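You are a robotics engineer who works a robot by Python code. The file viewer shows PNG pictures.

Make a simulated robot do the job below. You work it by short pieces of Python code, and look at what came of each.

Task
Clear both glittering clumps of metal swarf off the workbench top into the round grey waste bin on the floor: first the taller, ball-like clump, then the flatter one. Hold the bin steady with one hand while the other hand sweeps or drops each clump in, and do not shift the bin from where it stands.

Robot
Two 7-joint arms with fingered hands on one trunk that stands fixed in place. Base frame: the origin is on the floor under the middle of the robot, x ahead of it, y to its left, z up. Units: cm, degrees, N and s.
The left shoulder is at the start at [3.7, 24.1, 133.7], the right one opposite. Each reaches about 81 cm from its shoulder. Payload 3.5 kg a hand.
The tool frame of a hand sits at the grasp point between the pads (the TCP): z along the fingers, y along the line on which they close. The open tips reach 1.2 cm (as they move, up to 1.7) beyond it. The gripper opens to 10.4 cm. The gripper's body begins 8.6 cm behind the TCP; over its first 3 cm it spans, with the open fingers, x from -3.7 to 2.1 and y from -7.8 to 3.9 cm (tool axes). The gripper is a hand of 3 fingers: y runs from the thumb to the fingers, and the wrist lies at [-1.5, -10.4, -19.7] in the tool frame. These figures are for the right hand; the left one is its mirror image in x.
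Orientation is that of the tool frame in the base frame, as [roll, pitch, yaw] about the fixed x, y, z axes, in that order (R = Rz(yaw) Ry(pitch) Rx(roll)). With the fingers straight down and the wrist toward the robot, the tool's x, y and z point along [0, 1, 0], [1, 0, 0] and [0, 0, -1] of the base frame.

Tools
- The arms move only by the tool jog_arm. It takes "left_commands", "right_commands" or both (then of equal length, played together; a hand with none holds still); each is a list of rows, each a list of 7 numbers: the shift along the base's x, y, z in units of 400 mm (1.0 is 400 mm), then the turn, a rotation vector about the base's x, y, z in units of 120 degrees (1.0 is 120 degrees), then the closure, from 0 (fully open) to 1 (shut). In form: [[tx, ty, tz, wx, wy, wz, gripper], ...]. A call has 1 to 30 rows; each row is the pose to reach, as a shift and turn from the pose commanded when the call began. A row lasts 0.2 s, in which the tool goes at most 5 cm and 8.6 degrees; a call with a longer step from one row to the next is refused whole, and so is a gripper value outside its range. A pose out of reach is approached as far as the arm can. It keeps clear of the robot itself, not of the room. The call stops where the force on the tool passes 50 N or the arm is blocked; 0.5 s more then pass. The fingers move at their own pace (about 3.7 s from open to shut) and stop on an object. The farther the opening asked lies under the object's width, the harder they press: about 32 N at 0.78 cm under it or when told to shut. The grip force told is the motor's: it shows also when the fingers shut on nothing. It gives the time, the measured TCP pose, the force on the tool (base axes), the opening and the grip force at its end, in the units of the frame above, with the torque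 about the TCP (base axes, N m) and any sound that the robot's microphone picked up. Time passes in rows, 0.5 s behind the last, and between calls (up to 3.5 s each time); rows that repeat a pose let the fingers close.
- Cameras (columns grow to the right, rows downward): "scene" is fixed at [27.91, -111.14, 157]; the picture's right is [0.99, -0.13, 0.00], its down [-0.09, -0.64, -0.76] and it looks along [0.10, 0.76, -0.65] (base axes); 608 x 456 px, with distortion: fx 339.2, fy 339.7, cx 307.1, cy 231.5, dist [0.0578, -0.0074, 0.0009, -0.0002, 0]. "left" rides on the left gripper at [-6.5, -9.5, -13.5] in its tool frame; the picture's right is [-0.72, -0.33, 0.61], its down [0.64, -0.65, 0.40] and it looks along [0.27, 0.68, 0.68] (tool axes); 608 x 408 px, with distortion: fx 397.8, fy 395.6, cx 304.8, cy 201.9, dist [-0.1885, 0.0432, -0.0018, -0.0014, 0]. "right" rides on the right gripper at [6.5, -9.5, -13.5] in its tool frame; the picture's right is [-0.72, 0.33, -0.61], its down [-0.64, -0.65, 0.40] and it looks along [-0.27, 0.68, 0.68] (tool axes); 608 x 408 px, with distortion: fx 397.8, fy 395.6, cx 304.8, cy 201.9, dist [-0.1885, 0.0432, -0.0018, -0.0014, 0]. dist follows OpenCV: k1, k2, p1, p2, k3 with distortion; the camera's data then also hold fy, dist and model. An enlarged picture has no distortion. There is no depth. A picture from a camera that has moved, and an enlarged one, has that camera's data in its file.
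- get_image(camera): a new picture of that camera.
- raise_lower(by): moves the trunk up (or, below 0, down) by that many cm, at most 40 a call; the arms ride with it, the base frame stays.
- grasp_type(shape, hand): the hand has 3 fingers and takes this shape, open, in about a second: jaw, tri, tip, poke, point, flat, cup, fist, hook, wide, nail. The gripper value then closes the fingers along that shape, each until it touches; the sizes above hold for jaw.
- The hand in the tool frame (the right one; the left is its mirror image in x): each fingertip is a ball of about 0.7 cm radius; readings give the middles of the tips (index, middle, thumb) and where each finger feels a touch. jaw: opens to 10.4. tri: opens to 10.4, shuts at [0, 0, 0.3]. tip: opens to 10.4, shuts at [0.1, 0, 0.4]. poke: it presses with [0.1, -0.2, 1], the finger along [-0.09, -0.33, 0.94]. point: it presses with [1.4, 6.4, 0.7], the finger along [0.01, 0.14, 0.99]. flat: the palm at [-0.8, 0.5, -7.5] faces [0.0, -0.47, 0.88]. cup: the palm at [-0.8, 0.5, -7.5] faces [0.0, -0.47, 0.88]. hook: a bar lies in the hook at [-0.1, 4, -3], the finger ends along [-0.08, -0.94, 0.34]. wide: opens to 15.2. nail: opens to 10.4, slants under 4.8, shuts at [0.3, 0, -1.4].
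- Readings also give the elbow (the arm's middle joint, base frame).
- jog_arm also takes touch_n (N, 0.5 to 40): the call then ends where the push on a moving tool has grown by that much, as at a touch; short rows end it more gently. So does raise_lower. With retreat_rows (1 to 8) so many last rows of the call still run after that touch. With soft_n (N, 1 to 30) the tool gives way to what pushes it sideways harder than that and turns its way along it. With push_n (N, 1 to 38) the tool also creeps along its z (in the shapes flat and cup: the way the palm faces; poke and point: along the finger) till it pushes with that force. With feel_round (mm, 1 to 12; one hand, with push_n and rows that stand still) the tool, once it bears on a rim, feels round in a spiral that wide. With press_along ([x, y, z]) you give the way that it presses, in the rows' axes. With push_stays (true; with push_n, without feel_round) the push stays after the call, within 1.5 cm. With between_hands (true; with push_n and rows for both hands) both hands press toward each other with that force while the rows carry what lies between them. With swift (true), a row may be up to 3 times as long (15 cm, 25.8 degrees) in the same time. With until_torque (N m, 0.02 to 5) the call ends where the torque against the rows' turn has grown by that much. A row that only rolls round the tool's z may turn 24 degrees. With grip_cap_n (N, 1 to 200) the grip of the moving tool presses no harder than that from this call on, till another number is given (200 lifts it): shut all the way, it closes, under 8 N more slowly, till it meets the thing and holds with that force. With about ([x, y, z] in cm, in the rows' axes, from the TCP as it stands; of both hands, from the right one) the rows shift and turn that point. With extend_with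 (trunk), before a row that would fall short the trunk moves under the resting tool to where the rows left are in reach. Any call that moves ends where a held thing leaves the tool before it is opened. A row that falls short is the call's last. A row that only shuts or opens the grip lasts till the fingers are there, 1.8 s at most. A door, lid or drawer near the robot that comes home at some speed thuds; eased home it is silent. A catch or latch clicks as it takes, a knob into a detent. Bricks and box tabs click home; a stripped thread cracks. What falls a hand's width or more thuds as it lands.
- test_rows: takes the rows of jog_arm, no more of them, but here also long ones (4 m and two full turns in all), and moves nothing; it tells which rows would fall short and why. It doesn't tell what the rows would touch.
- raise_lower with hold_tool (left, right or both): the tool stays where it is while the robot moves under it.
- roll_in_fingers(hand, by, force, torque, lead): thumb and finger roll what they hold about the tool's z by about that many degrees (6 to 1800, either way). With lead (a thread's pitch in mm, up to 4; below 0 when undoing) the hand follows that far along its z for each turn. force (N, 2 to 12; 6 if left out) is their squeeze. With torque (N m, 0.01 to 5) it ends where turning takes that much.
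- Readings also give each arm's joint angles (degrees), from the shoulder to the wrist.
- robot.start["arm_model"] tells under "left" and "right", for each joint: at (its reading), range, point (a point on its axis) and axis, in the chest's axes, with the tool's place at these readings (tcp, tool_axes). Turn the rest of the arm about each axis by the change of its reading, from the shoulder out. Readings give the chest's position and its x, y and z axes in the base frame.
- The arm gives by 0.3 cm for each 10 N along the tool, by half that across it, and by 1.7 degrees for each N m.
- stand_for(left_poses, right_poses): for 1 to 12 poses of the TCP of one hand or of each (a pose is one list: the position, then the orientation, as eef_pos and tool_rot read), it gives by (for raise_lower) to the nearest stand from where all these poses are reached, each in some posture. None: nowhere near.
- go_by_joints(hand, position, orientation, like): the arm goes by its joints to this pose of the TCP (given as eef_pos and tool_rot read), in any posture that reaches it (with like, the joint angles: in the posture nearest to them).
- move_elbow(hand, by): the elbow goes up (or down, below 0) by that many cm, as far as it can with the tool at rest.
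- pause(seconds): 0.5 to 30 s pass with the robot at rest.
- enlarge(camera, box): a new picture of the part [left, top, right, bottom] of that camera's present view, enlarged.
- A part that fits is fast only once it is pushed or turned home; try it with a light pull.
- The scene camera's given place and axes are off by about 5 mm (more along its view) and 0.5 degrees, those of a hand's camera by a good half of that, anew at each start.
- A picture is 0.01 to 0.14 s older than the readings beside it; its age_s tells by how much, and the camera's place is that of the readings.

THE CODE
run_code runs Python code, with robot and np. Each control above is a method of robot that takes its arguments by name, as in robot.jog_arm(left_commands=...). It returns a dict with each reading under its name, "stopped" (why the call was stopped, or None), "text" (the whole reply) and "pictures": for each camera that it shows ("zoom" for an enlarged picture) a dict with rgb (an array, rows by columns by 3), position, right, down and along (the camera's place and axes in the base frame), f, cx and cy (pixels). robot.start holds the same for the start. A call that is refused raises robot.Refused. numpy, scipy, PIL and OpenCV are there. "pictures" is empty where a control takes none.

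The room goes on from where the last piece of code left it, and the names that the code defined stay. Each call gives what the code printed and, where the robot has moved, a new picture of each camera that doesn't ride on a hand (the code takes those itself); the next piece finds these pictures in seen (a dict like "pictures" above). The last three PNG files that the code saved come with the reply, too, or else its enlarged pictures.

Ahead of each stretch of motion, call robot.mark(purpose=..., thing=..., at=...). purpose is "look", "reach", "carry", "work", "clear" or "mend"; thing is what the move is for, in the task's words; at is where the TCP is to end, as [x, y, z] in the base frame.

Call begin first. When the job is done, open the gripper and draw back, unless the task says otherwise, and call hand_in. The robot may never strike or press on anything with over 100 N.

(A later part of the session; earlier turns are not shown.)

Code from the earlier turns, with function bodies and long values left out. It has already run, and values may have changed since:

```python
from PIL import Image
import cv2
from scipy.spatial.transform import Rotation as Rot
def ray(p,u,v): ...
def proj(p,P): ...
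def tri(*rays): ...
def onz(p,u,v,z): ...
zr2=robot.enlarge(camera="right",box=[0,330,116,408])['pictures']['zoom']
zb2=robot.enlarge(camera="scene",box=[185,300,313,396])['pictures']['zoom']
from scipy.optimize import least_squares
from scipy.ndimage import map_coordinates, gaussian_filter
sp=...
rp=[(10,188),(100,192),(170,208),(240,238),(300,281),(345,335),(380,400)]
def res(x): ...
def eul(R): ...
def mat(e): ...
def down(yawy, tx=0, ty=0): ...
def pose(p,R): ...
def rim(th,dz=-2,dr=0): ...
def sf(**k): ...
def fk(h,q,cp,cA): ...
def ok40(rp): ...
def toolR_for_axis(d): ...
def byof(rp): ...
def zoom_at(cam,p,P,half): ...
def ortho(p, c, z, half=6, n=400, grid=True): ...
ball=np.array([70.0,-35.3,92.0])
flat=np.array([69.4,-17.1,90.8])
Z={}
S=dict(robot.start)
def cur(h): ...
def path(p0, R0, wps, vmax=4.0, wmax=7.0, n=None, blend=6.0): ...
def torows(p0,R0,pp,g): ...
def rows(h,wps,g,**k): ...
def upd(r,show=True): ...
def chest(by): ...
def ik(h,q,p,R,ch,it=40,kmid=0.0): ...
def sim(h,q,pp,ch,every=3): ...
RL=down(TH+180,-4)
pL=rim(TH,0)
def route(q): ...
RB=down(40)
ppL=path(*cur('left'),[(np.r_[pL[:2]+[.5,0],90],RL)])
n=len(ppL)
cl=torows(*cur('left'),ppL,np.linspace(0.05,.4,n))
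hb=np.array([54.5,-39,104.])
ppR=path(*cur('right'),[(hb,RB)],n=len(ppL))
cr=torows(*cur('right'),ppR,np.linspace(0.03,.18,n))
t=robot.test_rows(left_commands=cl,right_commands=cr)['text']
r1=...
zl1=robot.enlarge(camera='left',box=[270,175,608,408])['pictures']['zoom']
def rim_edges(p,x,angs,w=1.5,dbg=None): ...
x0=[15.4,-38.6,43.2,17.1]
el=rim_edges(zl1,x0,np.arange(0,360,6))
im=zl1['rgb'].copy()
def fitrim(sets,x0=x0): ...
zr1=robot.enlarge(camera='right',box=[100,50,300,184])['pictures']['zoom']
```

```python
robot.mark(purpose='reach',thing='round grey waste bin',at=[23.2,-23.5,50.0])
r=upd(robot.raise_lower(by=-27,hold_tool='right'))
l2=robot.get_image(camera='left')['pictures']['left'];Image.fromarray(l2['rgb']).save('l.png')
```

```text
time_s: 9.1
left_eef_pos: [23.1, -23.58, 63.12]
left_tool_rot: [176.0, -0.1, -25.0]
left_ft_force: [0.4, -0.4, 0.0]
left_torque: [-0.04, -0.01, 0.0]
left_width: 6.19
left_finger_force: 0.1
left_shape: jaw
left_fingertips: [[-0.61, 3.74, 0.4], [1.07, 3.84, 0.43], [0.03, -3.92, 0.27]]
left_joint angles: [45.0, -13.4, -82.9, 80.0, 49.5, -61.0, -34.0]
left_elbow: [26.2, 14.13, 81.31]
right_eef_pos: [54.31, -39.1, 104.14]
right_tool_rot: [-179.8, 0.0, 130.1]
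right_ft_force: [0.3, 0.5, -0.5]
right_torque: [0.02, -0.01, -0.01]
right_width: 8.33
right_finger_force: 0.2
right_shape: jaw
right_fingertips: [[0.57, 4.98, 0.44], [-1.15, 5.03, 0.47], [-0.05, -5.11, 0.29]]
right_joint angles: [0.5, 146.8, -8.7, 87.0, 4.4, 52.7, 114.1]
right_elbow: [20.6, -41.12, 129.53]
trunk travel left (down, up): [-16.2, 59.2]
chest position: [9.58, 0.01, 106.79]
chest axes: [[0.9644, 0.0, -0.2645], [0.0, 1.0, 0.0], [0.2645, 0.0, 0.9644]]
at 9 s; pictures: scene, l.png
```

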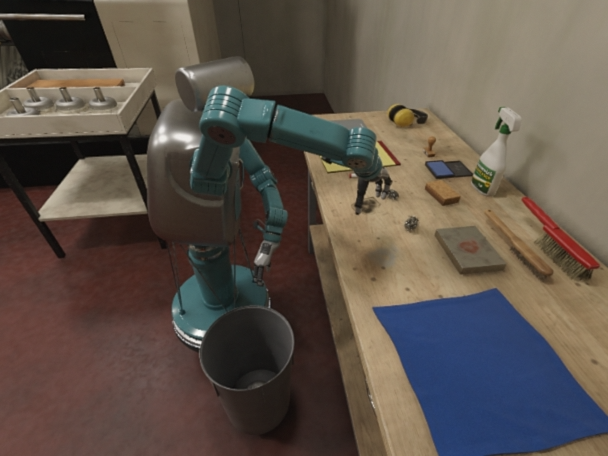

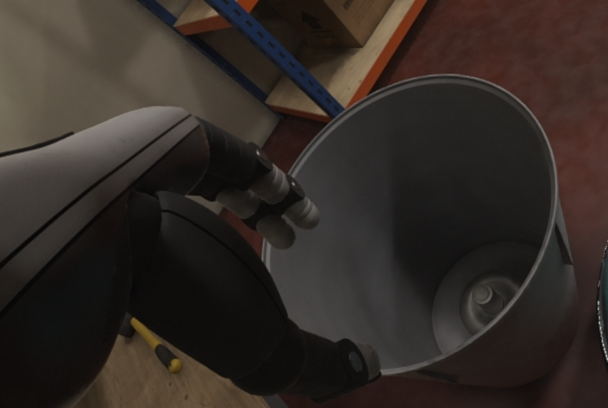

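```python
zl2=robot.enlarge(camera='left',box=[100,66,608,408])['pictures']['zoom']
r=upd(robot.raise_lower(by=-13,hold_tool='right'))
l3=robot.get_image(camera='left')['pictures']['left'];Image.fromarray(l3['rgb']).save('l.png')
x0=[14.95,-38.9,44.2,17.3]
el1=rim_edges(zl1,x0,np.r_[0:210:6,260:360:6],w=.8)
el2=rim_edges(zl2,x0,np.r_[66:205:6,260:310:6],w=.8)
el3=rim_edges(l3,x0,np.r_[72:205:6,260:290:6],w=.8)
for nm,p,e in(('a',zl2,el2),('b',l3,el3)):
    im=cv2.resize(np.clip(p['rgb']*1.8,0,255).astype(np.uint8),None,fx=2,fy=2,interpolation=cv2.INTER_CUBIC)
    for u,v in e:cv2.circle(im,(int(round(2*u+.5)),int(round(2*v+.5))),2,(255,0,0),-1)
    Image.fromarray(im).save(nm+'.png')
print(fitrim([(zl1,el1),(zl2,el2),(l3,el3)]))
```

```text
time_s: 11.7
left_eef_pos: [23.19, -23.59, 50.04]
left_tool_rot: [175.9, -0.2, -25.0]
left_ft_force: [-0.1, 0.0, -0.1]
left_torque: [0.0, 0.02, 0.0]
left_width: 6.19
left_finger_force: 0.1
left_shape: jaw
left_fingertips: [[-0.61, 3.74, 0.4], [1.07, 3.84, 0.43], [0.03, -3.92, 0.27]]
left_joint angles: [44.5, -13.5, -83.1, 86.7, 37.6, -65.6, -30.6]
left_elbow: [27.11, 14.29, 66.03]
right_eef_pos: [54.29, -38.96, 104.18]
right_tool_rot: [-179.8, 0.1, 129.9]
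right_ft_force: [0.4, 0.1, -0.2]
right_torque: [0.0, -0.02, -0.01]
right_width: 8.33
right_finger_force: 0.1
right_shape: jaw
right_fingertips: [[0.57, 4.98, 0.44], [-1.15, 5.03, 0.47], [-0.05, -5.11, 0.29]]
right_joint angles: [24.2, 146.6, -3.1, 77.7, -5.3, 73.4, 128.3]
right_elbow: [20.61, -40.81, 118.14]
trunk travel left (down, up): [-3.2, 72.2]
chest position: [15.43, -0.01, 93.88]
chest axes: [[0.9034, 0.0, -0.4288], [0.0, 1.0, 0.0], [0.4288, 0.0, 0.9034]]
(array([ 14.86, -38.88,  44.43,  17.27]), array([ 0.04,  0.03,  0.04,  0.05,  0.07,  0.04,  0.07,  0.07,  0.05,
        0.04,  0.04,  0.07,  0.07,  0.06,  0.06,  0.06,  0.05,  0.08,
        0.06,  0.08,  0.05,  0.05,  0.03,  0.02,  0.01, -0.01, -0.  ,
       -0.02, -0.02, -0.03, -0.01, -0.06, -0.08, -0.03, -0.04, -0.03,
       -0.  , -0.01, -0.03,  0.01,  0.02,  0.03, -0.04,  0.04,  0.05,
        0.01,  0.02,  0.  ,  0.02,  0.03,  0.03,  0.04, -0.13, -0.12,
       -0.12, -0.13, -0.12, -0.12, -0.1 , -0.07, -0.04, -0.02,  0.02,
        0.05,  0.08,  0.11,  0.15,  0.18,  0.24,  0.28,  0.3 ,  0.34,
        0.35,  0.41,  0.46, -0.42, -0.37, -0.35, -0.35,  0.47,  0.22,
        0.48, -0.13, -0.41,  0.56, -0.34, -0.35, -0.35, -0.32, -0.32,
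       -0.31, -0.27, -0.23, -0.19, -0.1 , -0.06,  0.01,  0.09, -0.08,
       -0.09, -0.05, -0.93, -0.2 ]))
at 12 s; pictures: scene, l.png, a.png, b.png
```

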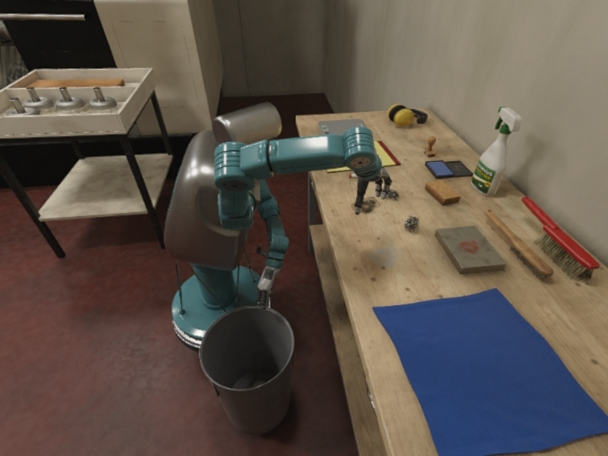

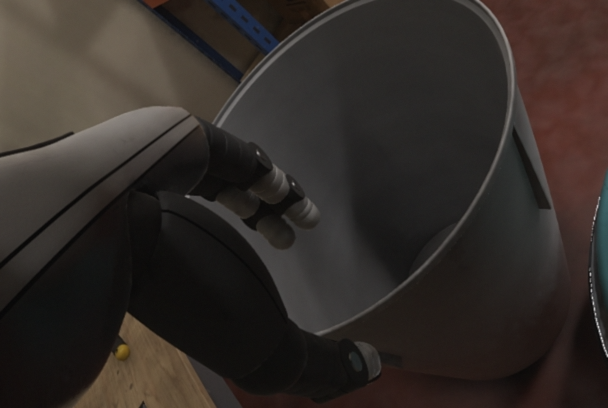

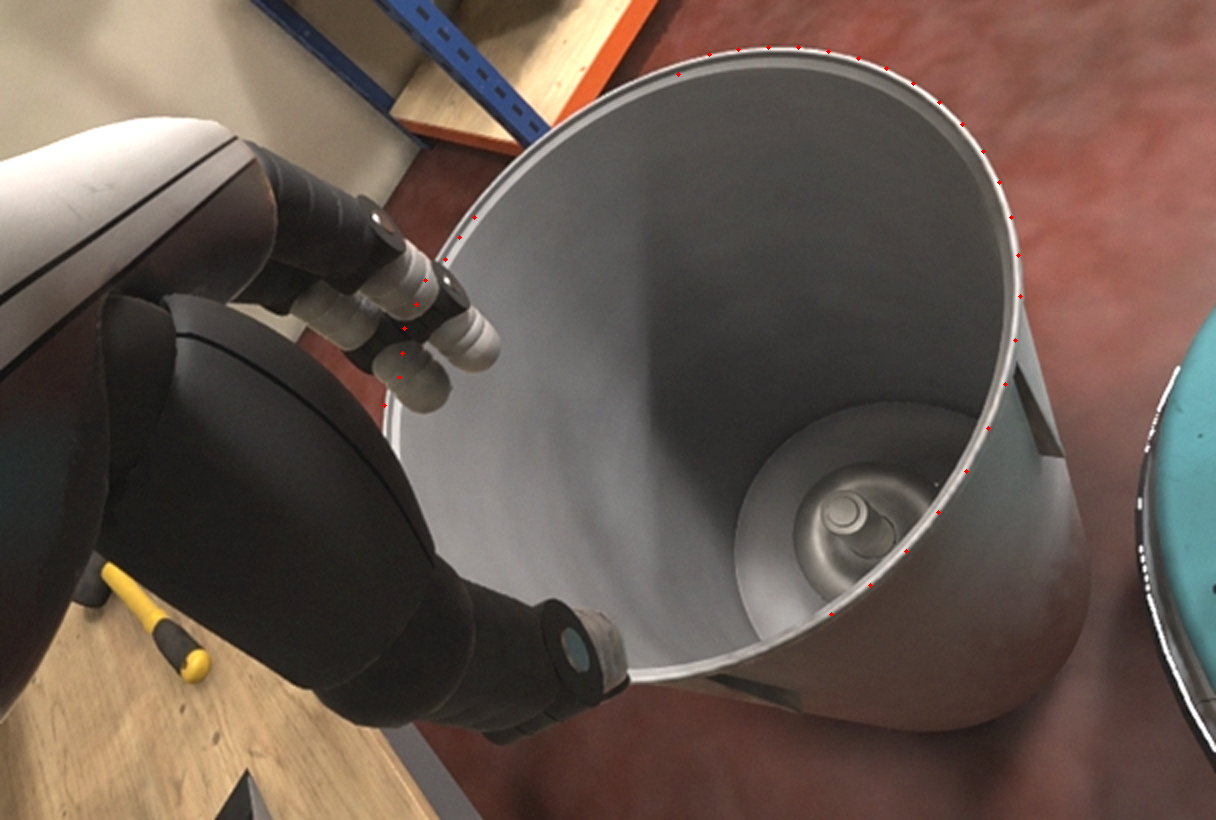

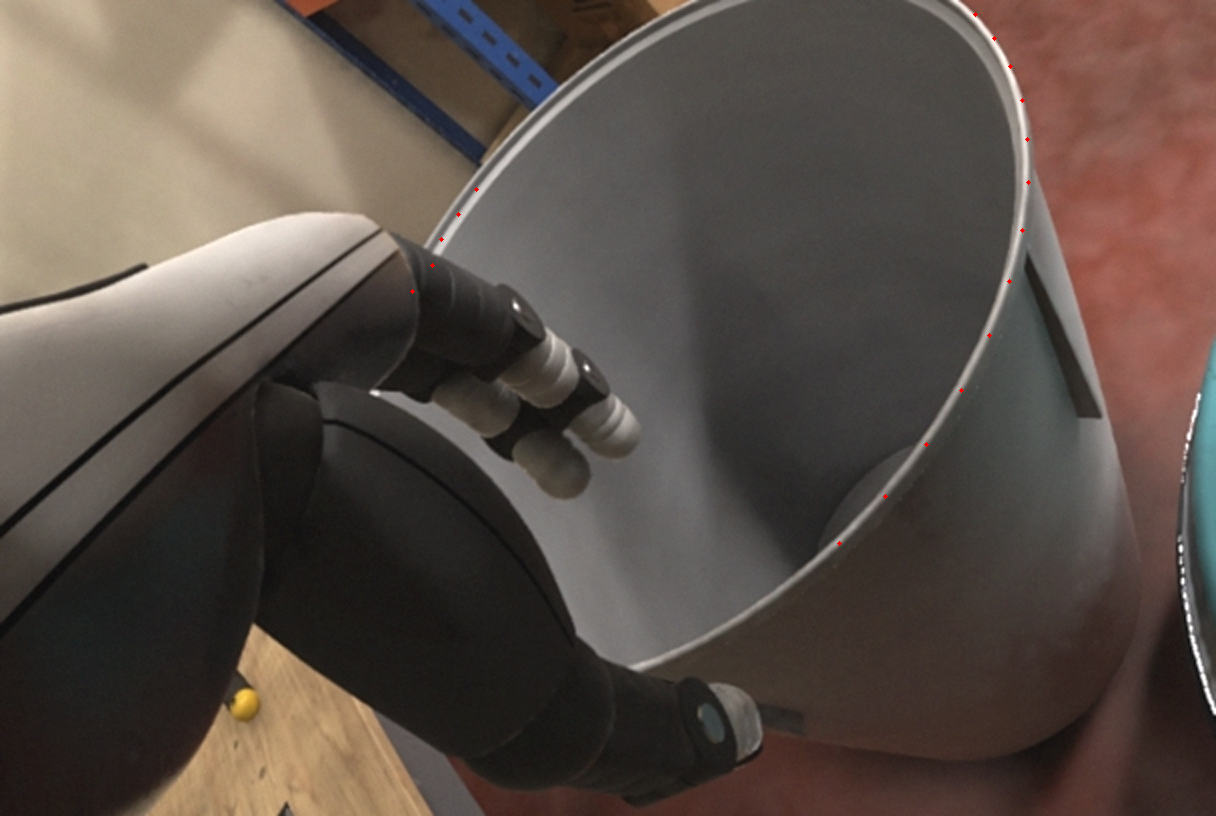

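```python
def rim_ridge(p,x,angs,w=.9):
    g=gaussian_filter(p['rgb'].astype(float)[...,1],0.6);out=[]
    for a in np.radians(angs):
        rs=x[3]+np.linspace(-w,w,121);P=np.stack([x[0]+rs*np.cos(a),x[1]+rs*np.sin(a),np.full(len(rs),x[2])],1);uv=proj(p,P)
        if uv.min()<2 or uv[:,0].max()>g.shape[1]-3 or uv[:,1].max()>g.shape[0]-3:continue
        v=gaussian_filter(map_coordinates(g,[uv[:,1],uv[:,0]],order=3),2)
        from scipy.signal import find_peaks
        pk,_=find_peaks(v,prominence=4)
        if len(pk):out.append(uv[pk[-1]])
    return np.array(out)
zl3=robot.enlarge(camera='left',box=[190,60,608,400])['pictures']['zoom']
x0=[14.9,-38.9,44.4,17.3]
sets=[(zl1,rim_ridge(zl1,x0,np.r_[0:360:6])),(zl2,rim_ridge(zl2,x0,np.r_[42:204:6,240:268:6],1.1)),(l3,rim_ridge(l3,x0,np.r_[48:150:5,198:264:6],1.3)),(zl3,rim_ridge(zl3,x0,np.r_[48:130:4],1.0))]
def adj(p,Rt,d):
    q=dict(p);dR=Rot.from_rotvec(Rt@np.radians(d[3:])).as_matrix()
    q['position']=p['position']+Rt@d[:3]
    for k in('right','down','along'):q[k]=dR@p[k]
    return q
def res(x):
    o=[(np.hypot(*(onz(adj(p,RL,x[4:]),u,v,x[2])[:2]-x[:2]))-x[3])/.07 for p,pts in sets for u,v in pts]
    return np.r_[o,x[4:7]/.2,x[7:]/.3]
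f=least_squares(res,np.r_[x0,np.zeros(6)],loss='soft_l1');print(f.x,np.round(f.fun*.07,2))
print(fitrim(sets)[0])
ims=[]
for p,e in sets:
    im=np.clip(p['rgb']*1.8,0,255).astype(np.uint8)[:408].copy()
    for u,v in e:cv2.circle(im,(int(round(u)),int(round(v))),1,(255,0,0),-1)
    ims.append(cv2.resize(im,(608,408)))
Image.fromarray(np.vstack([np.hstack(ims[:2]),np.hstack(ims[2:])])).save('a.png')
```

```text
[ 14.77 -38.76  45.06  17.02   0.    -0.     0.    -0.23  -0.05   0.01] [-0.01 -0.01 -0.02 -0.02 -0.03 -0.02 -0.02 -0.03  0.37 -0.02 -0.01  0.01
  0.    0.01  0.01  0.01 -0.01  0.69 -0.01 -0.   -0.02 -0.02 -0.02 -0.04
 -0.03 -0.04 -0.04 -0.04 -0.04 -0.04 -0.03 -0.03 -0.04 -0.04 -0.03 -0.03
 -0.03 -0.04 -0.01 -0.02 -0.01 -0.    0.    0.   -0.01  0.01  0.01  0.02
  0.   -0.   -0.01 -0.01  0.01  0.   -0.   -0.01  0.   -0.02  0.   -0.
 -0.02  0.73 -0.09 -0.02 -0.   -0.01 -0.   -0.02  0.   -0.    1.15  0.45
  0.01  0.    0.01  0.01  0.02  0.04  0.03  0.06  0.05  0.08  0.08  0.11
  0.13  0.12  0.16  0.26  0.28  0.27  0.27  0.26 -0.   -0.    0.01 -0.
  0.    0.02 -0.01 -0.03 -0.03 -0.03 -0.05  1.34  0.72 -0.06 -0.09 -0.08
 -0.07 -0.06 -0.07  0.39  0.34  0.38 -1.49 -1.48 -1.45 -1.45 -1.49 -1.45
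  0.04  0.05  0.05  0.06  0.03  0.03  0.03  0.01 -0.   -0.02 -0.02 -0.02
 -0.03 -0.04 -0.06  0.75  0.34 -0.05 -0.07  0.   -0.    0.   -0.05 -0.01
  0.  ]
[ 14.95 -38.47  45.2   16.91]
at 12 s; pictures: a.png
```

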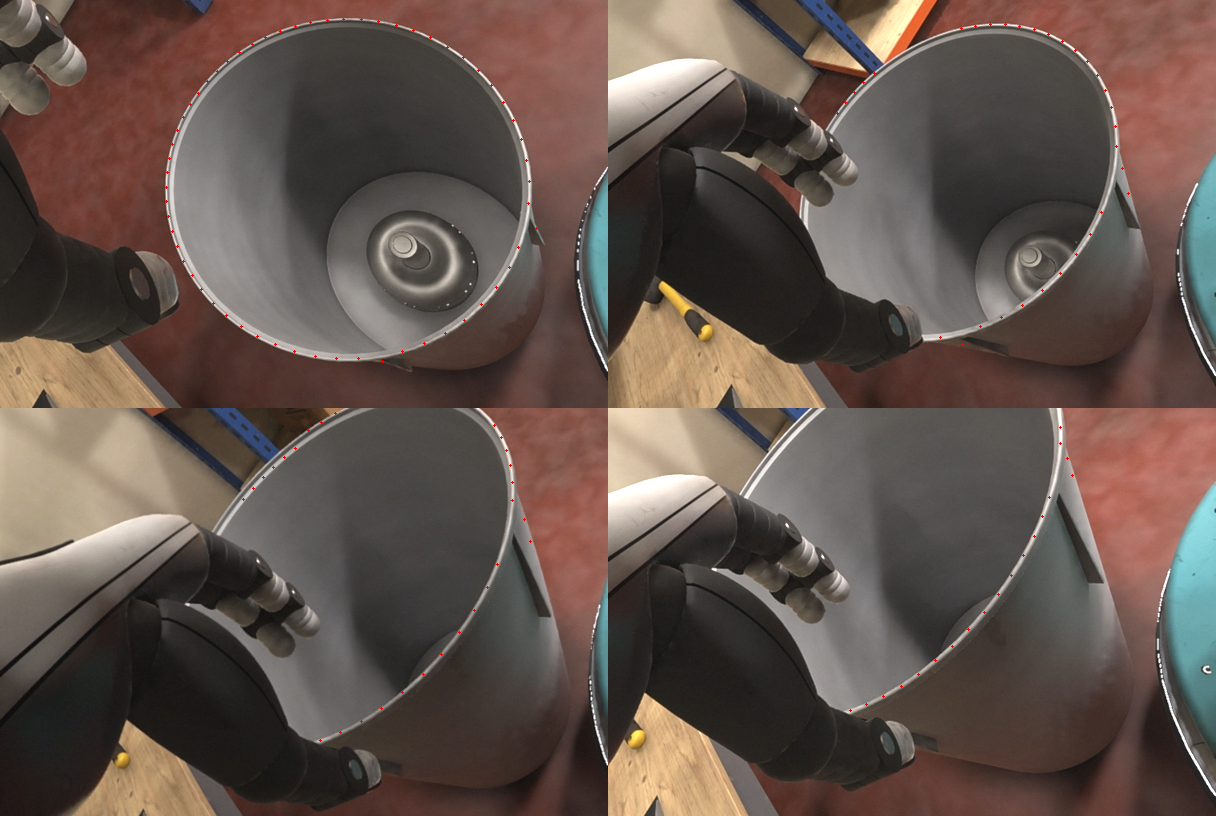

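```python
C=np.array([14.83,-38.65]);RZ=45.1;RR=17.0
gp=rim(64.5,-2.6,-0.32);print(gp)
pp=path(*cur('left'),[(gp,RL)],n=7)
cl=torows(*cur('left'),pp,np.linspace(.44,.68,7))
t=robot.test_rows(left_commands=cl)['text'];print(t)
if t.startswith('every row'):
    robot.mark(purpose='reach',thing='round grey waste bin',at=[float(v) for v in gp])
    r=upd(robot.jog_arm(left_commands=cl,grip_cap_n=12))
    l4=robot.get_image(camera='left')['pictures']['left']
    im=cv2.resize(np.clip(l4['rgb']*1.8,0,255).astype(np.uint8),None,fx=2,fy=2,interpolation=cv2.INTER_CUBIC)
    for u,v in proj(l4,[rim(a,0) for a in range(30,130,5)]):cv2.circle(im,(int(round(2*u+.5)),int(round(2*v+.5))),2,(255,0,0),-1)
    p,R=cur('left')
    for u,v in proj(l4,[p+R@np.array(t_) for t_ in S['left_fingertips']]):cv2.circle(im,(int(round(2*u+.5)),int(round(2*v+.5))),3,(0,255,0),-1)
    Image.fromarray(im).save('l.png')
```

```text
[ 22.01 -23.59  42.5 ]
every row is in reach
left fingertips at the last pose, as now bent (base frame): [[19.8, -26.7, 42.3], [21.4, -27.4, 42.3], [23.6, -20.0, 41.9]]
time_s: 13.5
left_eef_pos: [21.9, -23.39, 42.48]
left_tool_rot: [175.9, -0.1, -25.0]
left_ft_force: [0.2, 0.4, 0.0]
left_torque: [-0.02, -0.02, -0.03]
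left_width: 3.24
left_finger_force: 0.2
left_shape: jaw
left_fingertips: [[-0.57, 2.07, 0.39], [1.02, 2.39, 0.38], [0.04, -2.04, 0.12]]
left_joint angles: [43.4, -13.4, -88.5, 72.8, 40.5, -51.4, -36.2]
left_elbow: [26.37, 14.32, 65.61]
right_eef_pos: [54.33, -38.88, 103.96]
right_tool_rot: [-179.7, 0.0, 129.9]
right_ft_force: [0.1, 0.2, -0.2]
right_torque: [0.01, -0.02, -0.01]
right_width: 8.33
right_finger_force: 0.1
right_shape: jaw
right_fingertips: [[0.57, 4.98, 0.44], [-1.15, 5.03, 0.47], [-0.05, -5.11, 0.29]]
right_joint angles: [24.1, 146.6, -3.1, 77.8, -5.3, 73.4, 128.3]
right_elbow: [20.61, -40.81, 118.14]
left joints allow a turn about the tool's z of: [10.0, -20.0]
trunk travel left (down, up): [-3.2, 72.2]
chest position: [15.47, -0.01, 93.85]
chest axes: [[0.9031, 0.0, -0.4294], [0.0, 1.0, 0.0], [0.4294, 0.0, 0.9031]]
at 14 s; pictures: scene, l.png
```

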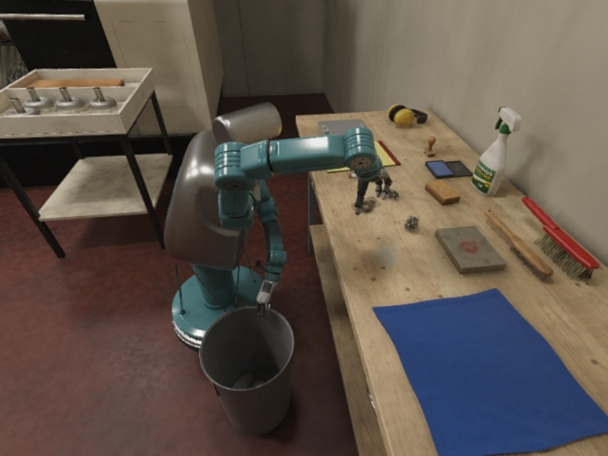

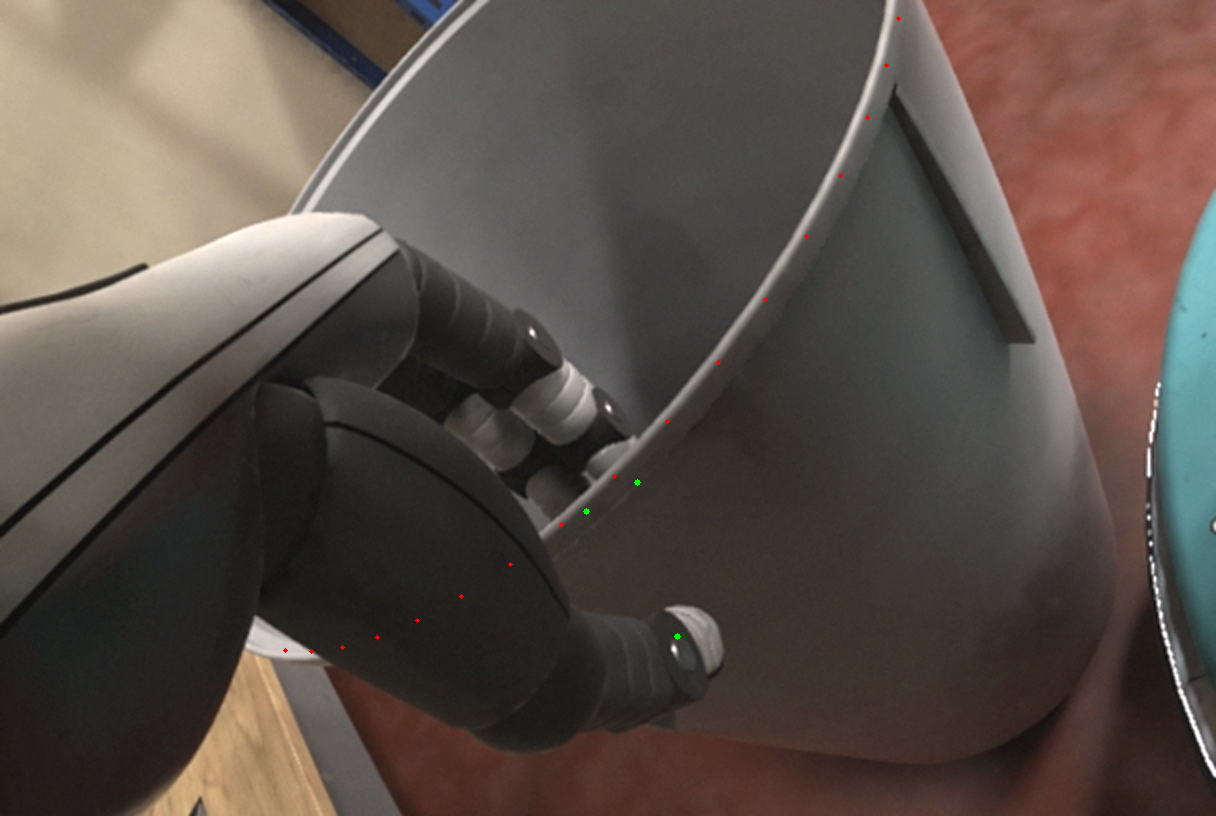

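```python
robot.mark(purpose='work',thing='round grey waste bin',at=[float(v) for v in gp])
r=upd(robot.jog_arm(left_commands=[[0,0,0,0,0,0,1.0]],grip_cap_n=12))
l5=robot.get_image(camera='left')['pictures']['left']
Image.fromarray(np.clip(np.hstack([l4['rgb'],l5['rgb']])*1.8,0,255).astype(np.uint8)).save('l.png')
def bincheck():
    z=robot.enlarge(camera="scene",box=[185,300,313,396])['pictures']['zoom']
    a=zb2['rgb'][...,1].astype(float);b=z['rgb'][...,1].astype(float)
    Image.fromarray(np.clip(np.hstack([np.dstack([a,b,b]),z['rgb']])*2,0,255).astype(np.uint8)).save('bin.png');return z
bincheck()
```

```text
time_s: 16.3
left_eef_pos: [21.91, -23.52, 42.37]
left_tool_rot: [175.9, -0.1, -25.0]
left_ft_force: [-1.0, -1.5, 0.3]
left_mean force: [-0.23, -0.51, 0.13]
left_torque: [0.01, 0.03, 0.0]
left_width: 0.79
left_finger_force: 12.4
left_shape: jaw
left_fingertips: [[-0.46, 1.23, 0.26], [1.07, 1.21, 0.35], [-0.02, -0.09, 0.17]]
left_touch: [[-0.6, 0.85, 0.26], [1.01, 0.6, 0.24], [-0.02, 0.47, 0.15]]
left_joint angles: [43.4, -13.6, -88.5, 72.4, 40.5, -51.2, -36.3]
left_elbow: [25.96, 14.07, 65.75]
right_eef_pos: [54.33, -38.89, 103.95]
right_tool_rot: [-179.7, 0.0, 129.9]
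right_ft_force: [0.0, 0.0, 0.2]
right_mean force: [-0.04, -0.04, 0.06]
right_torque: [-0.01, -0.03, 0.04]
right_width: 8.33
right_finger_force: 0.1
right_shape: jaw
right_fingertips: [[0.57, 4.98, 0.44], [-1.15, 5.03, 0.47], [-0.05, -5.11, 0.29]]
right_joint angles: [24.1, 146.6, -3.1, 77.8, -5.3, 73.4, 128.3]
right_elbow: [20.61, -40.81, 118.14]
left joints allow a turn about the tool's z of: [10.0, -20.0]
trunk travel left (down, up): [-3.2, 72.2]
chest position: [15.47, -0.02, 93.85]
chest axes: [[0.9031, 0.0, -0.4294], [0.0, 1.0, 0.0001], [0.4294, -0.0001, 0.9031]]
at 16 s; pictures: scene, l.png, bin.png
```

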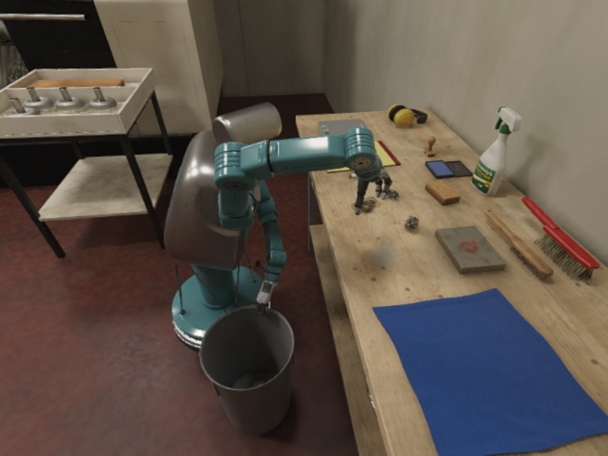

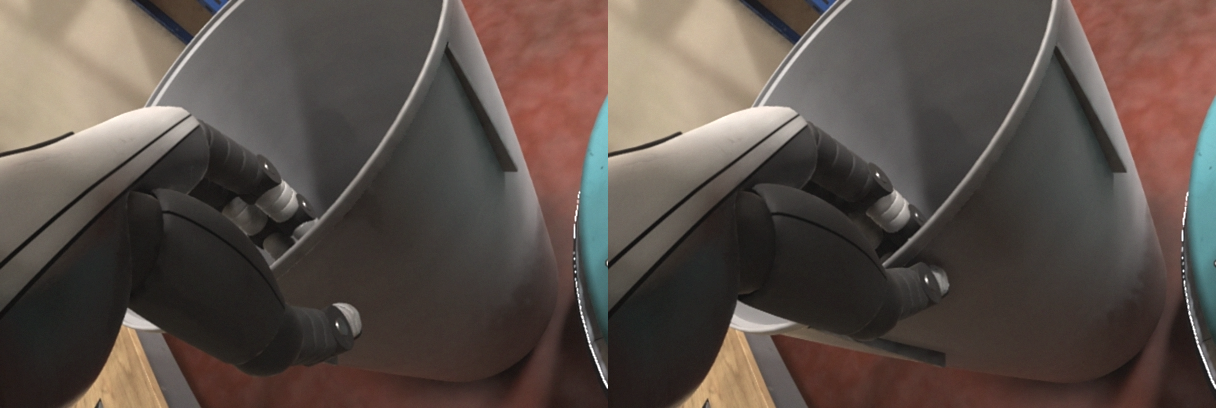

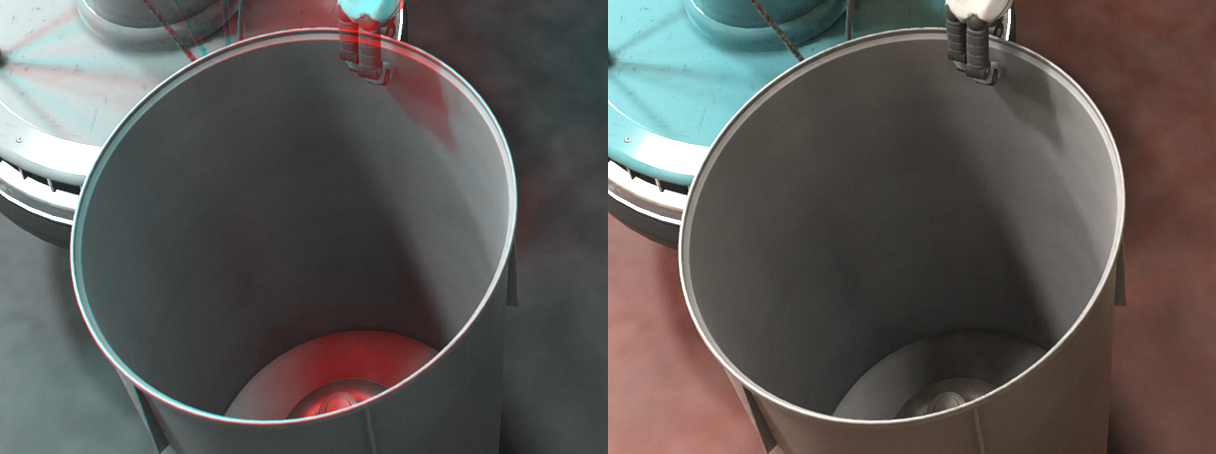

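```python
ball=np.array([69.85,-35.05,92.0])
hv=np.r_[ball[:2],97.5]
cr=rows('right',[(hv,RB)],0.18)
t=robot.test_rows(right_commands=rows('right',[(hv,RB),(ball,RB)],0.18))['text'];print(t)
if t.startswith('every row'):
    robot.mark(purpose='reach',thing='taller, ball-like clump of swarf',at=[float(v) for v in ball])
    r=upd(robot.jog_arm(right_commands=cr))
    r2=robot.get_image(camera='right')['pictures']['right'];Image.fromarray(r2['rgb']).resize((1216,816),Image.LANCZOS).save('r.png')
    Z['ball','r2']=zoom_at('right',r2,ball,130)
    zs2=robot.enlarge(camera='scene',box=[360,170,460,245])['pictures']['zoom']
    Image.fromarray(np.hstack([ortho(Z['ball','r2'],ball,92),zs2['rgb'][:400]])).save('o.png')
```

```text
every row is in reach
right fingertips at the last pose, as now bent (base frame): [[73.3, -31.4, 91.7], [74.4, -32.7, 91.7], [66.0, -38.4, 91.8]]
time_s: 18.4
left_eef_pos: [21.95, -23.49, 42.37]
left_tool_rot: [175.9, -0.1, -25.0]
left_ft_force: [-0.1, -0.4, -0.4]
left_torque: [-0.01, 0.01, 0.01]
left_width: 0.73
left_finger_force: 12.7
left_shape: jaw
left_fingertips: [[-0.46, 1.23, 0.26], [1.14, 1.02, 0.47], [-0.02, -0.09, 0.17]]
left_touch: [[-0.59, 0.79, 0.25], [1.05, 0.56, 0.41], [-0.11, 0.58, 0.09]]
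left_joint angles: [43.4, -13.5, -88.5, 72.4, 40.6, -51.1, -36.4]
left_elbow: [26.21, 14.29, 65.7]
right_eef_pos: [69.86, -35.09, 97.59]
right_tool_rot: [179.8, -0.2, 130.0]
right_ft_force: [1.0, -0.4, -0.9]
right_torque: [0.01, -0.02, 0.0]
right_width: 8.33
right_finger_force: 0.0
right_shape: jaw
right_fingertips: [[0.57, 4.98, 0.44], [-1.15, 5.03, 0.47], [-0.05, -5.11, 0.29]]
right_joint angles: [-16.2, 144.1, 35.9, 49.6, -24.4, 72.2, 137.3]
right_elbow: [35.76, -40.21, 110.56]
right joints allow a turn about the tool's z of: [20.0, -10.0]
trunk travel left (down, up): [-3.2, 72.2]
chest position: [15.45, -0.01, 93.88]
chest axes: [[0.9033, 0.0, -0.4289], [0.0, 1.0, 0.0], [0.4289, 0.0, 0.9033]]
at 18 s; pictures: scene, r.png, o.png
```

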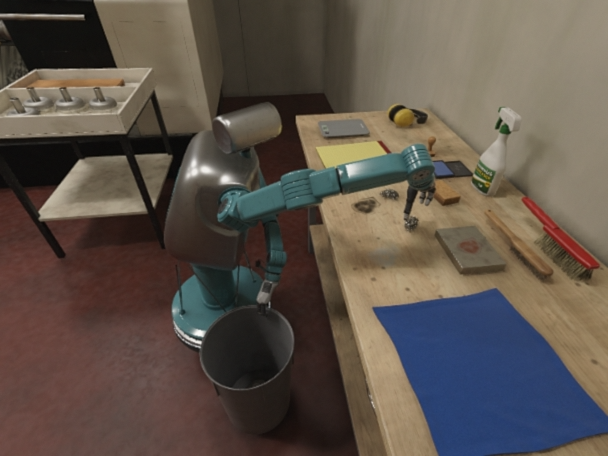

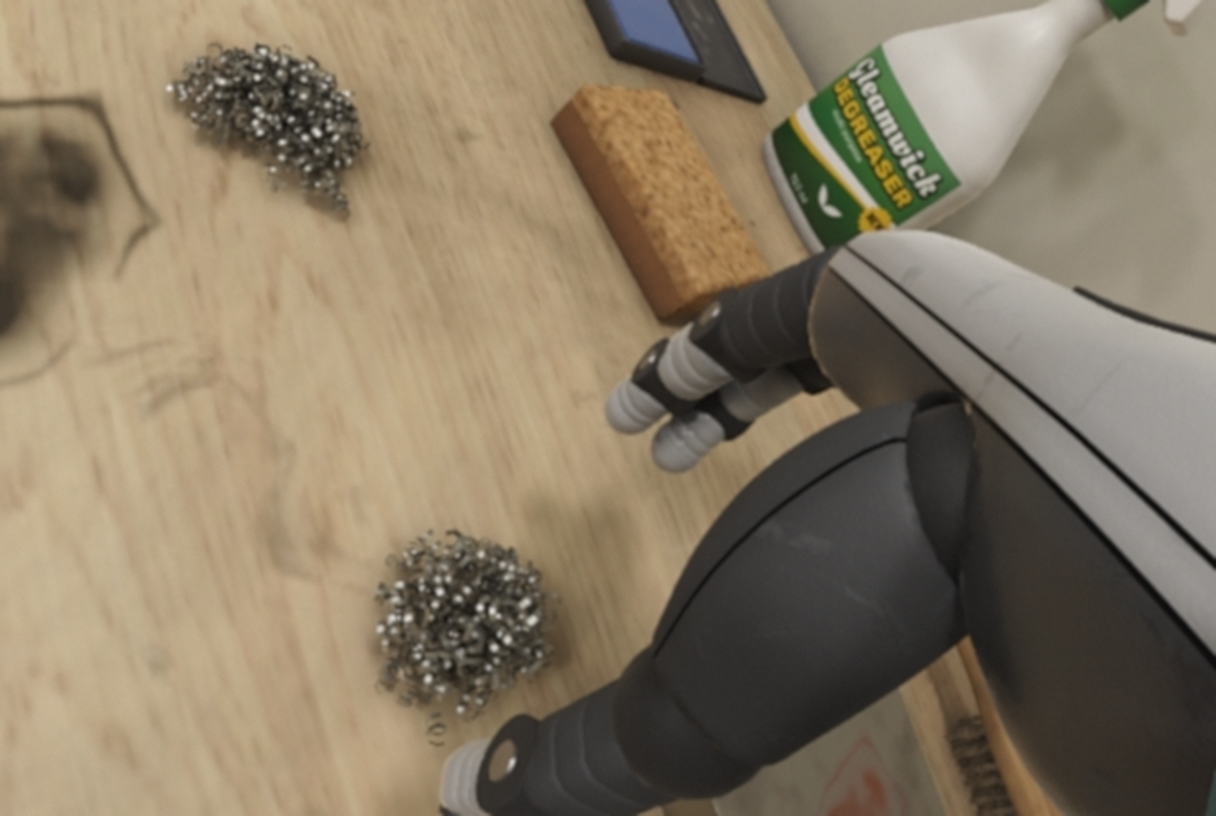

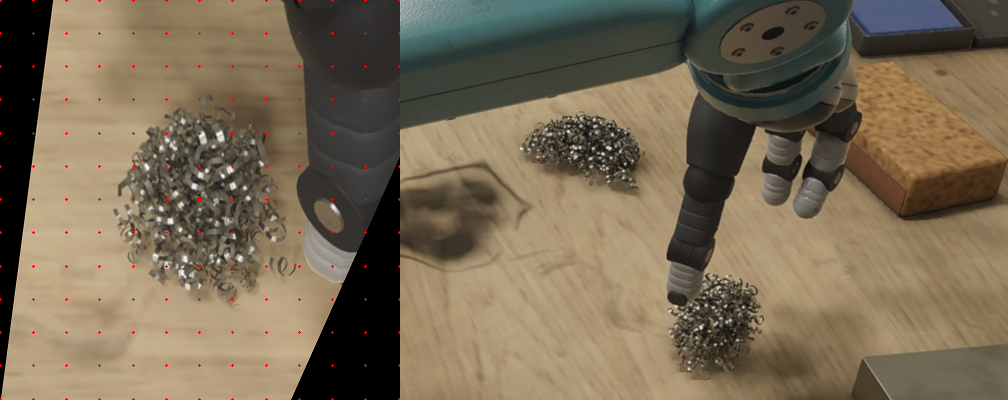

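```python
g1=np.array([69.85,-35.05,91.95])
r=upd(robot.jog_arm(right_commands=rows('right',[(g1,RB)],np.linspace(.2,.3,5),n=5),grip_cap_n=8),False)
print(r['stopped'],r['right_eef_pos'],r['right_ft_force'],r.get('right_touch'))
if not r['stopped']:
    r=upd(robot.jog_arm(right_commands=[[0,0,0,0,0,0,1.0]],grip_cap_n=8))
    r3=robot.get_image(camera='right')['pictures']['right'];Image.fromarray(r3['rgb']).save('r.png')
    Image.fromarray(robot.enlarge(camera='scene',box=[360,180,460,255])['pictures']['zoom']['rgb']).save('z.png')
```

```text
None [69.84, -35.0, 91.9] [0.1, 0.3, 0.4] None
time_s: 21.9
left_eef_pos: [21.94, -23.49, 42.38]
left_tool_rot: [175.9, -0.1, -24.8]
left_ft_force: [0.0, -1.2, 0.8]
left_mean force: [-0.07, -0.19, 0.4]
left_torque: [0.03, 0.02, 0.0]
left_width: 0.68
left_finger_force: 11.7
left_shape: jaw
left_fingertips: [[-0.62, 1.3, 0.32], [1.14, 1.02, 0.47], [-0.02, -0.09, 0.17]]
left_touch: [[-0.56, 0.72, 0.38], [1.17, 0.67, 0.29], [0.14, 0.34, 0.11]]
left_joint angles: [43.4, -13.5, -88.5, 72.4, 40.6, -51.1, -36.4]
left_elbow: [26.21, 14.29, 65.7]
right_eef_pos: [69.85, -35.0, 91.94]
right_tool_rot: [-179.7, 0.3, 130.0]
right_ft_force: [0.9, 0.0, 1.3]
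right_mean force: [-0.08, 0.14, 0.15]
right_torque: [0.03, 0.01, 0.02]
right_width: 4.66
right_finger_force: 7.7
right_shape: jaw
right_fingertips: [[0.64, 2.9, 0.39], [-1.17, 3.06, 0.38], [0.05, -3.32, 0.3]]
right_touch: [[0.64, 2.48, 0.53], [-1.12, 2.57, 0.57], [0.02, -2.81, 0.47]]
right_joint angles: [-15.9, 139.8, 32.8, 61.9, -26.2, 61.7, 137.5]
right_elbow: [34.87, -42.16, 109.37]
right joints allow a turn about the tool's z of: [20.0, -20.0]
trunk travel left (down, up): [-3.2, 72.2]
chest position: [15.45, -0.01, 93.88]
chest axes: [[0.9034, 0.0, -0.4289], [0.0, 1.0, -0.0001], [0.4289, 0.0001, 0.9034]]
at 22 s; pictures: scene, r.png, z.png
```

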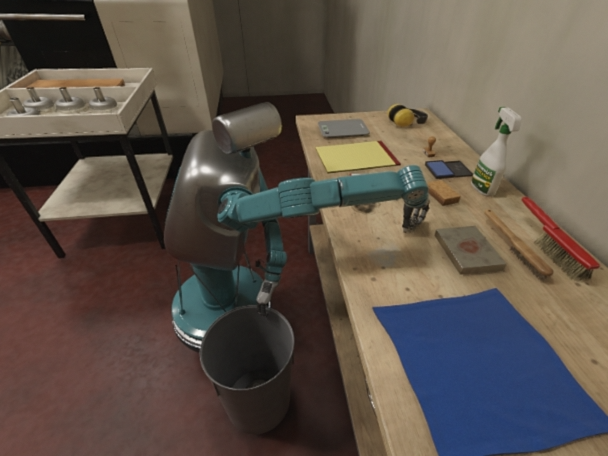

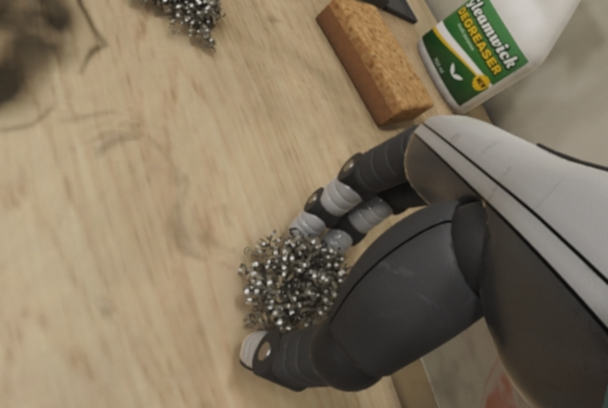

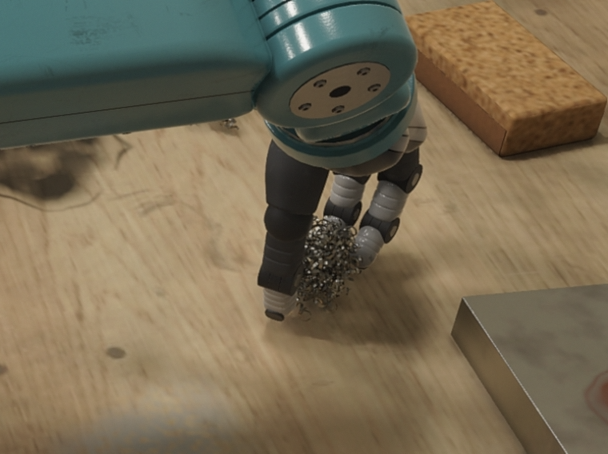

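```python
print('stem top',tri(ray(zl1,402,244),ray(zl2,422,255)))
print('disc',[onz(zl1,u,v,3)[:2] for u,v in((367,250),(415,211),(478,270),(432,311))])
RD=down(50);drop=np.array([19.0,-44.0,45.0])
way=[(np.r_[69.5,-35.2,98],RB),([32,-48,98],down(45)),([24,-49,70],RD),(drop+[0,0,8],RD),(drop,RD)]
pp=path(*cur('right'),way);print(len(pp))
chn=(S['chest position'],S['chest axes'])
sim('right',S['right_joint angles'],pp,chn,2)
cr=torows(*cur('right'),pp,1.0)
print(robot.test_rows(right_commands=cr)['text'])
```

```text
stem top (array([ 14.89, -38.5 ,  11.73]), [0.07, 0.07])
disc [array([ 17.74, -44.79]), array([  8.99, -41.78]), array([ 12.4 , -31.78]), array([ 20.49, -34.02])]
29
0 [ 70. -35.  93.] q [-15. 140.  33.  61. -26.  63. 138.] err 0.0 elb [ 35. -42. 110.] wr [ 63. -43. 113.]
2 [ 69. -36.  97.] q [-13. 142.  34.  55. -25.  70. 138.] err 0.0 elb [ 34. -41. 111.] wr [ 62. -43. 117.]
4 [ 62. -38.  98.] q [  3. 132.  28.  73. -31.  70. 141.] err 0.0 elb [ 28. -46. 111.] wr [ 55. -46. 118.]
6 [ 55. -40.  98.] q [ 21. 121.  20.  86. -38.  74. 145.] err 0.0 elb [ 21. -49. 109.] wr [ 48. -48. 118.]
8 [ 47. -43.  98.] q [ 45. 110.  10.  95. -46.  85. 150.] err 0.0 elb [ 16. -52. 104.] wr [ 41. -51. 118.]
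10 [ 40. -45.  98.] q [ 84. 105. -16. 100. -49.  98. 152.] err 0.0 elb [ 13. -53.  99.] wr [ 34. -54. 118.]
12 [ 34. -47.  97.] q [ 99. 117. -34. 102. -43. 100. 143.] err 0.0 elb [  6. -52.  99.] wr [ 27. -56. 117.]
14 [ 30. -48.  91.] q [110. 127. -51. 110. -43.  97. 133.] err 0.0 elb [  1. -50.  96.] wr [ 24. -57. 111.]
16 [ 28. -48.  84.] q [117. 135. -68. 117. -48.  91. 123.] err 0.0 elb [ -2. -47.  94.] wr [ 22. -57. 104.]
18 [ 26. -49.  77.] q [121. 141. -84. 120. -54.  87. 113.] err 0.0 elb [ -4. -45.  91.] wr [ 20. -58.  96.]
20 [ 24. -48.  69.] q [124. 146. -98. 121. -62.  82. 103.] err 0.0 elb [ -6. -43.  89.] wr [ 18. -57.  89.]
22 [ 22. -47.  62.] q [ 115.  147. -113.  121.  -63.   65.   91.] err 0.0 elb [ -7. -43.  92.] wr [ 16. -56.  82.]
24 [ 20. -45.  55.] q [ 119.  147. -128.  118.  -68.   56.   84.] err 0.0 elb [ -7. -42.  90.] wr [ 14. -54.  75.]
26 [ 19. -44.  48.] q [ 128.  145. -142.  109.  -72.   51.   78.] err 0.0 elb [ -6. -43.  86.] wr [ 13. -53.  68.]
28 [ 19. -44.  45.] q [ 134.  145. -147.  103.  -73.   51.   75.] err 0.0 elb [ -5. -43.  83.] wr [ 13. -53.  65.]
every row is in reach
right fingertips at the last pose, as now bent (base frame): [[20.4, -41.5, 44.6], [21.8, -42.5, 44.6], [16.9, -46.6, 44.7]]
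at 22 s; pictures: scene
```

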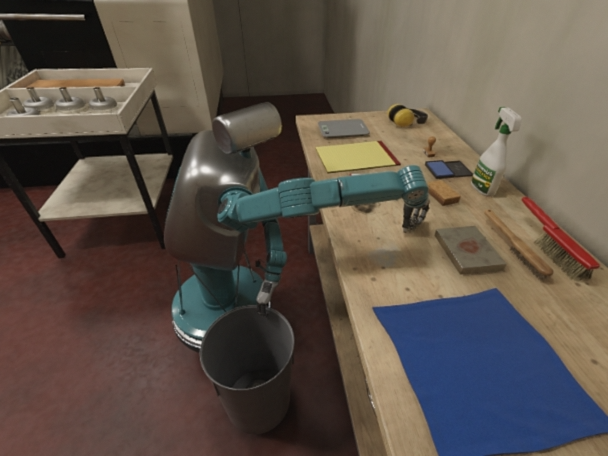

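```python
robot.mark(purpose='carry',thing='taller, ball-like clump of swarf',at=[float(v) for v in drop])
r=upd(robot.jog_arm(right_commands=cr))
r4=robot.get_image(camera='right')['pictures']['right'];l6=robot.get_image(camera='left')['pictures']['left']
Image.fromarray(np.clip(np.hstack([l6['rgb'],r4['rgb']])*1.5,0,255).astype(np.uint8)).save('r.png')
bincheck()
```

```text
time_s: 29.8
left_eef_pos: [21.95, -23.49, 42.38]
left_tool_rot: [175.9, -0.1, -24.8]
left_ft_force: [0.2, 0.7, 0.3]
left_torque: [-0.02, 0.0, 0.0]
left_width: 0.69
left_finger_force: 12.5
left_shape: jaw
left_fingertips: [[-0.56, 1.25, 0.3], [1.14, 1.02, 0.47], [-0.02, -0.09, 0.17]]
left_touch: [[-0.55, 0.82, 0.32], [1.05, 0.58, 0.32], [0.08, 0.37, 0.07]]
left_joint angles: [43.7, -13.5, -88.9, 72.4, 40.8, -50.9, -36.0]
left_elbow: [26.51, 14.0, 65.62]
right_eef_pos: [19.0, -43.98, 45.03]
right_tool_rot: [179.8, -0.3, 140.1]
right_ft_force: [0.5, -0.5, -0.6]
right_torque: [0.01, 0.03, 0.01]
right_width: 4.63
right_finger_force: 8.0
right_shape: jaw
right_fingertips: [[0.64, 2.9, 0.39], [-1.08, 2.9, 0.45], [0.05, -3.32, 0.3]]
right_touch: [[0.58, 2.59, 0.56], [-1.06, 2.42, 0.62], [0.05, -2.77, 0.51]]
right_joint angles: [-26.0, 13.5, 49.7, 102.7, -96.9, 81.1, 78.0]
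right_elbow: [-4.35, -33.31, 73.65]
right joints allow a turn about the tool's z of: [40.0, -190.0]
trunk travel left (down, up): [-3.2, 72.2]
chest position: [15.45, -0.01, 93.88]
chest axes: [[0.9033, 0.0, -0.429], [0.0, 1.0, 0.0], [0.429, 0.0, 0.9033]]
at 30 s; pictures: scene, r.png, bin.png
```

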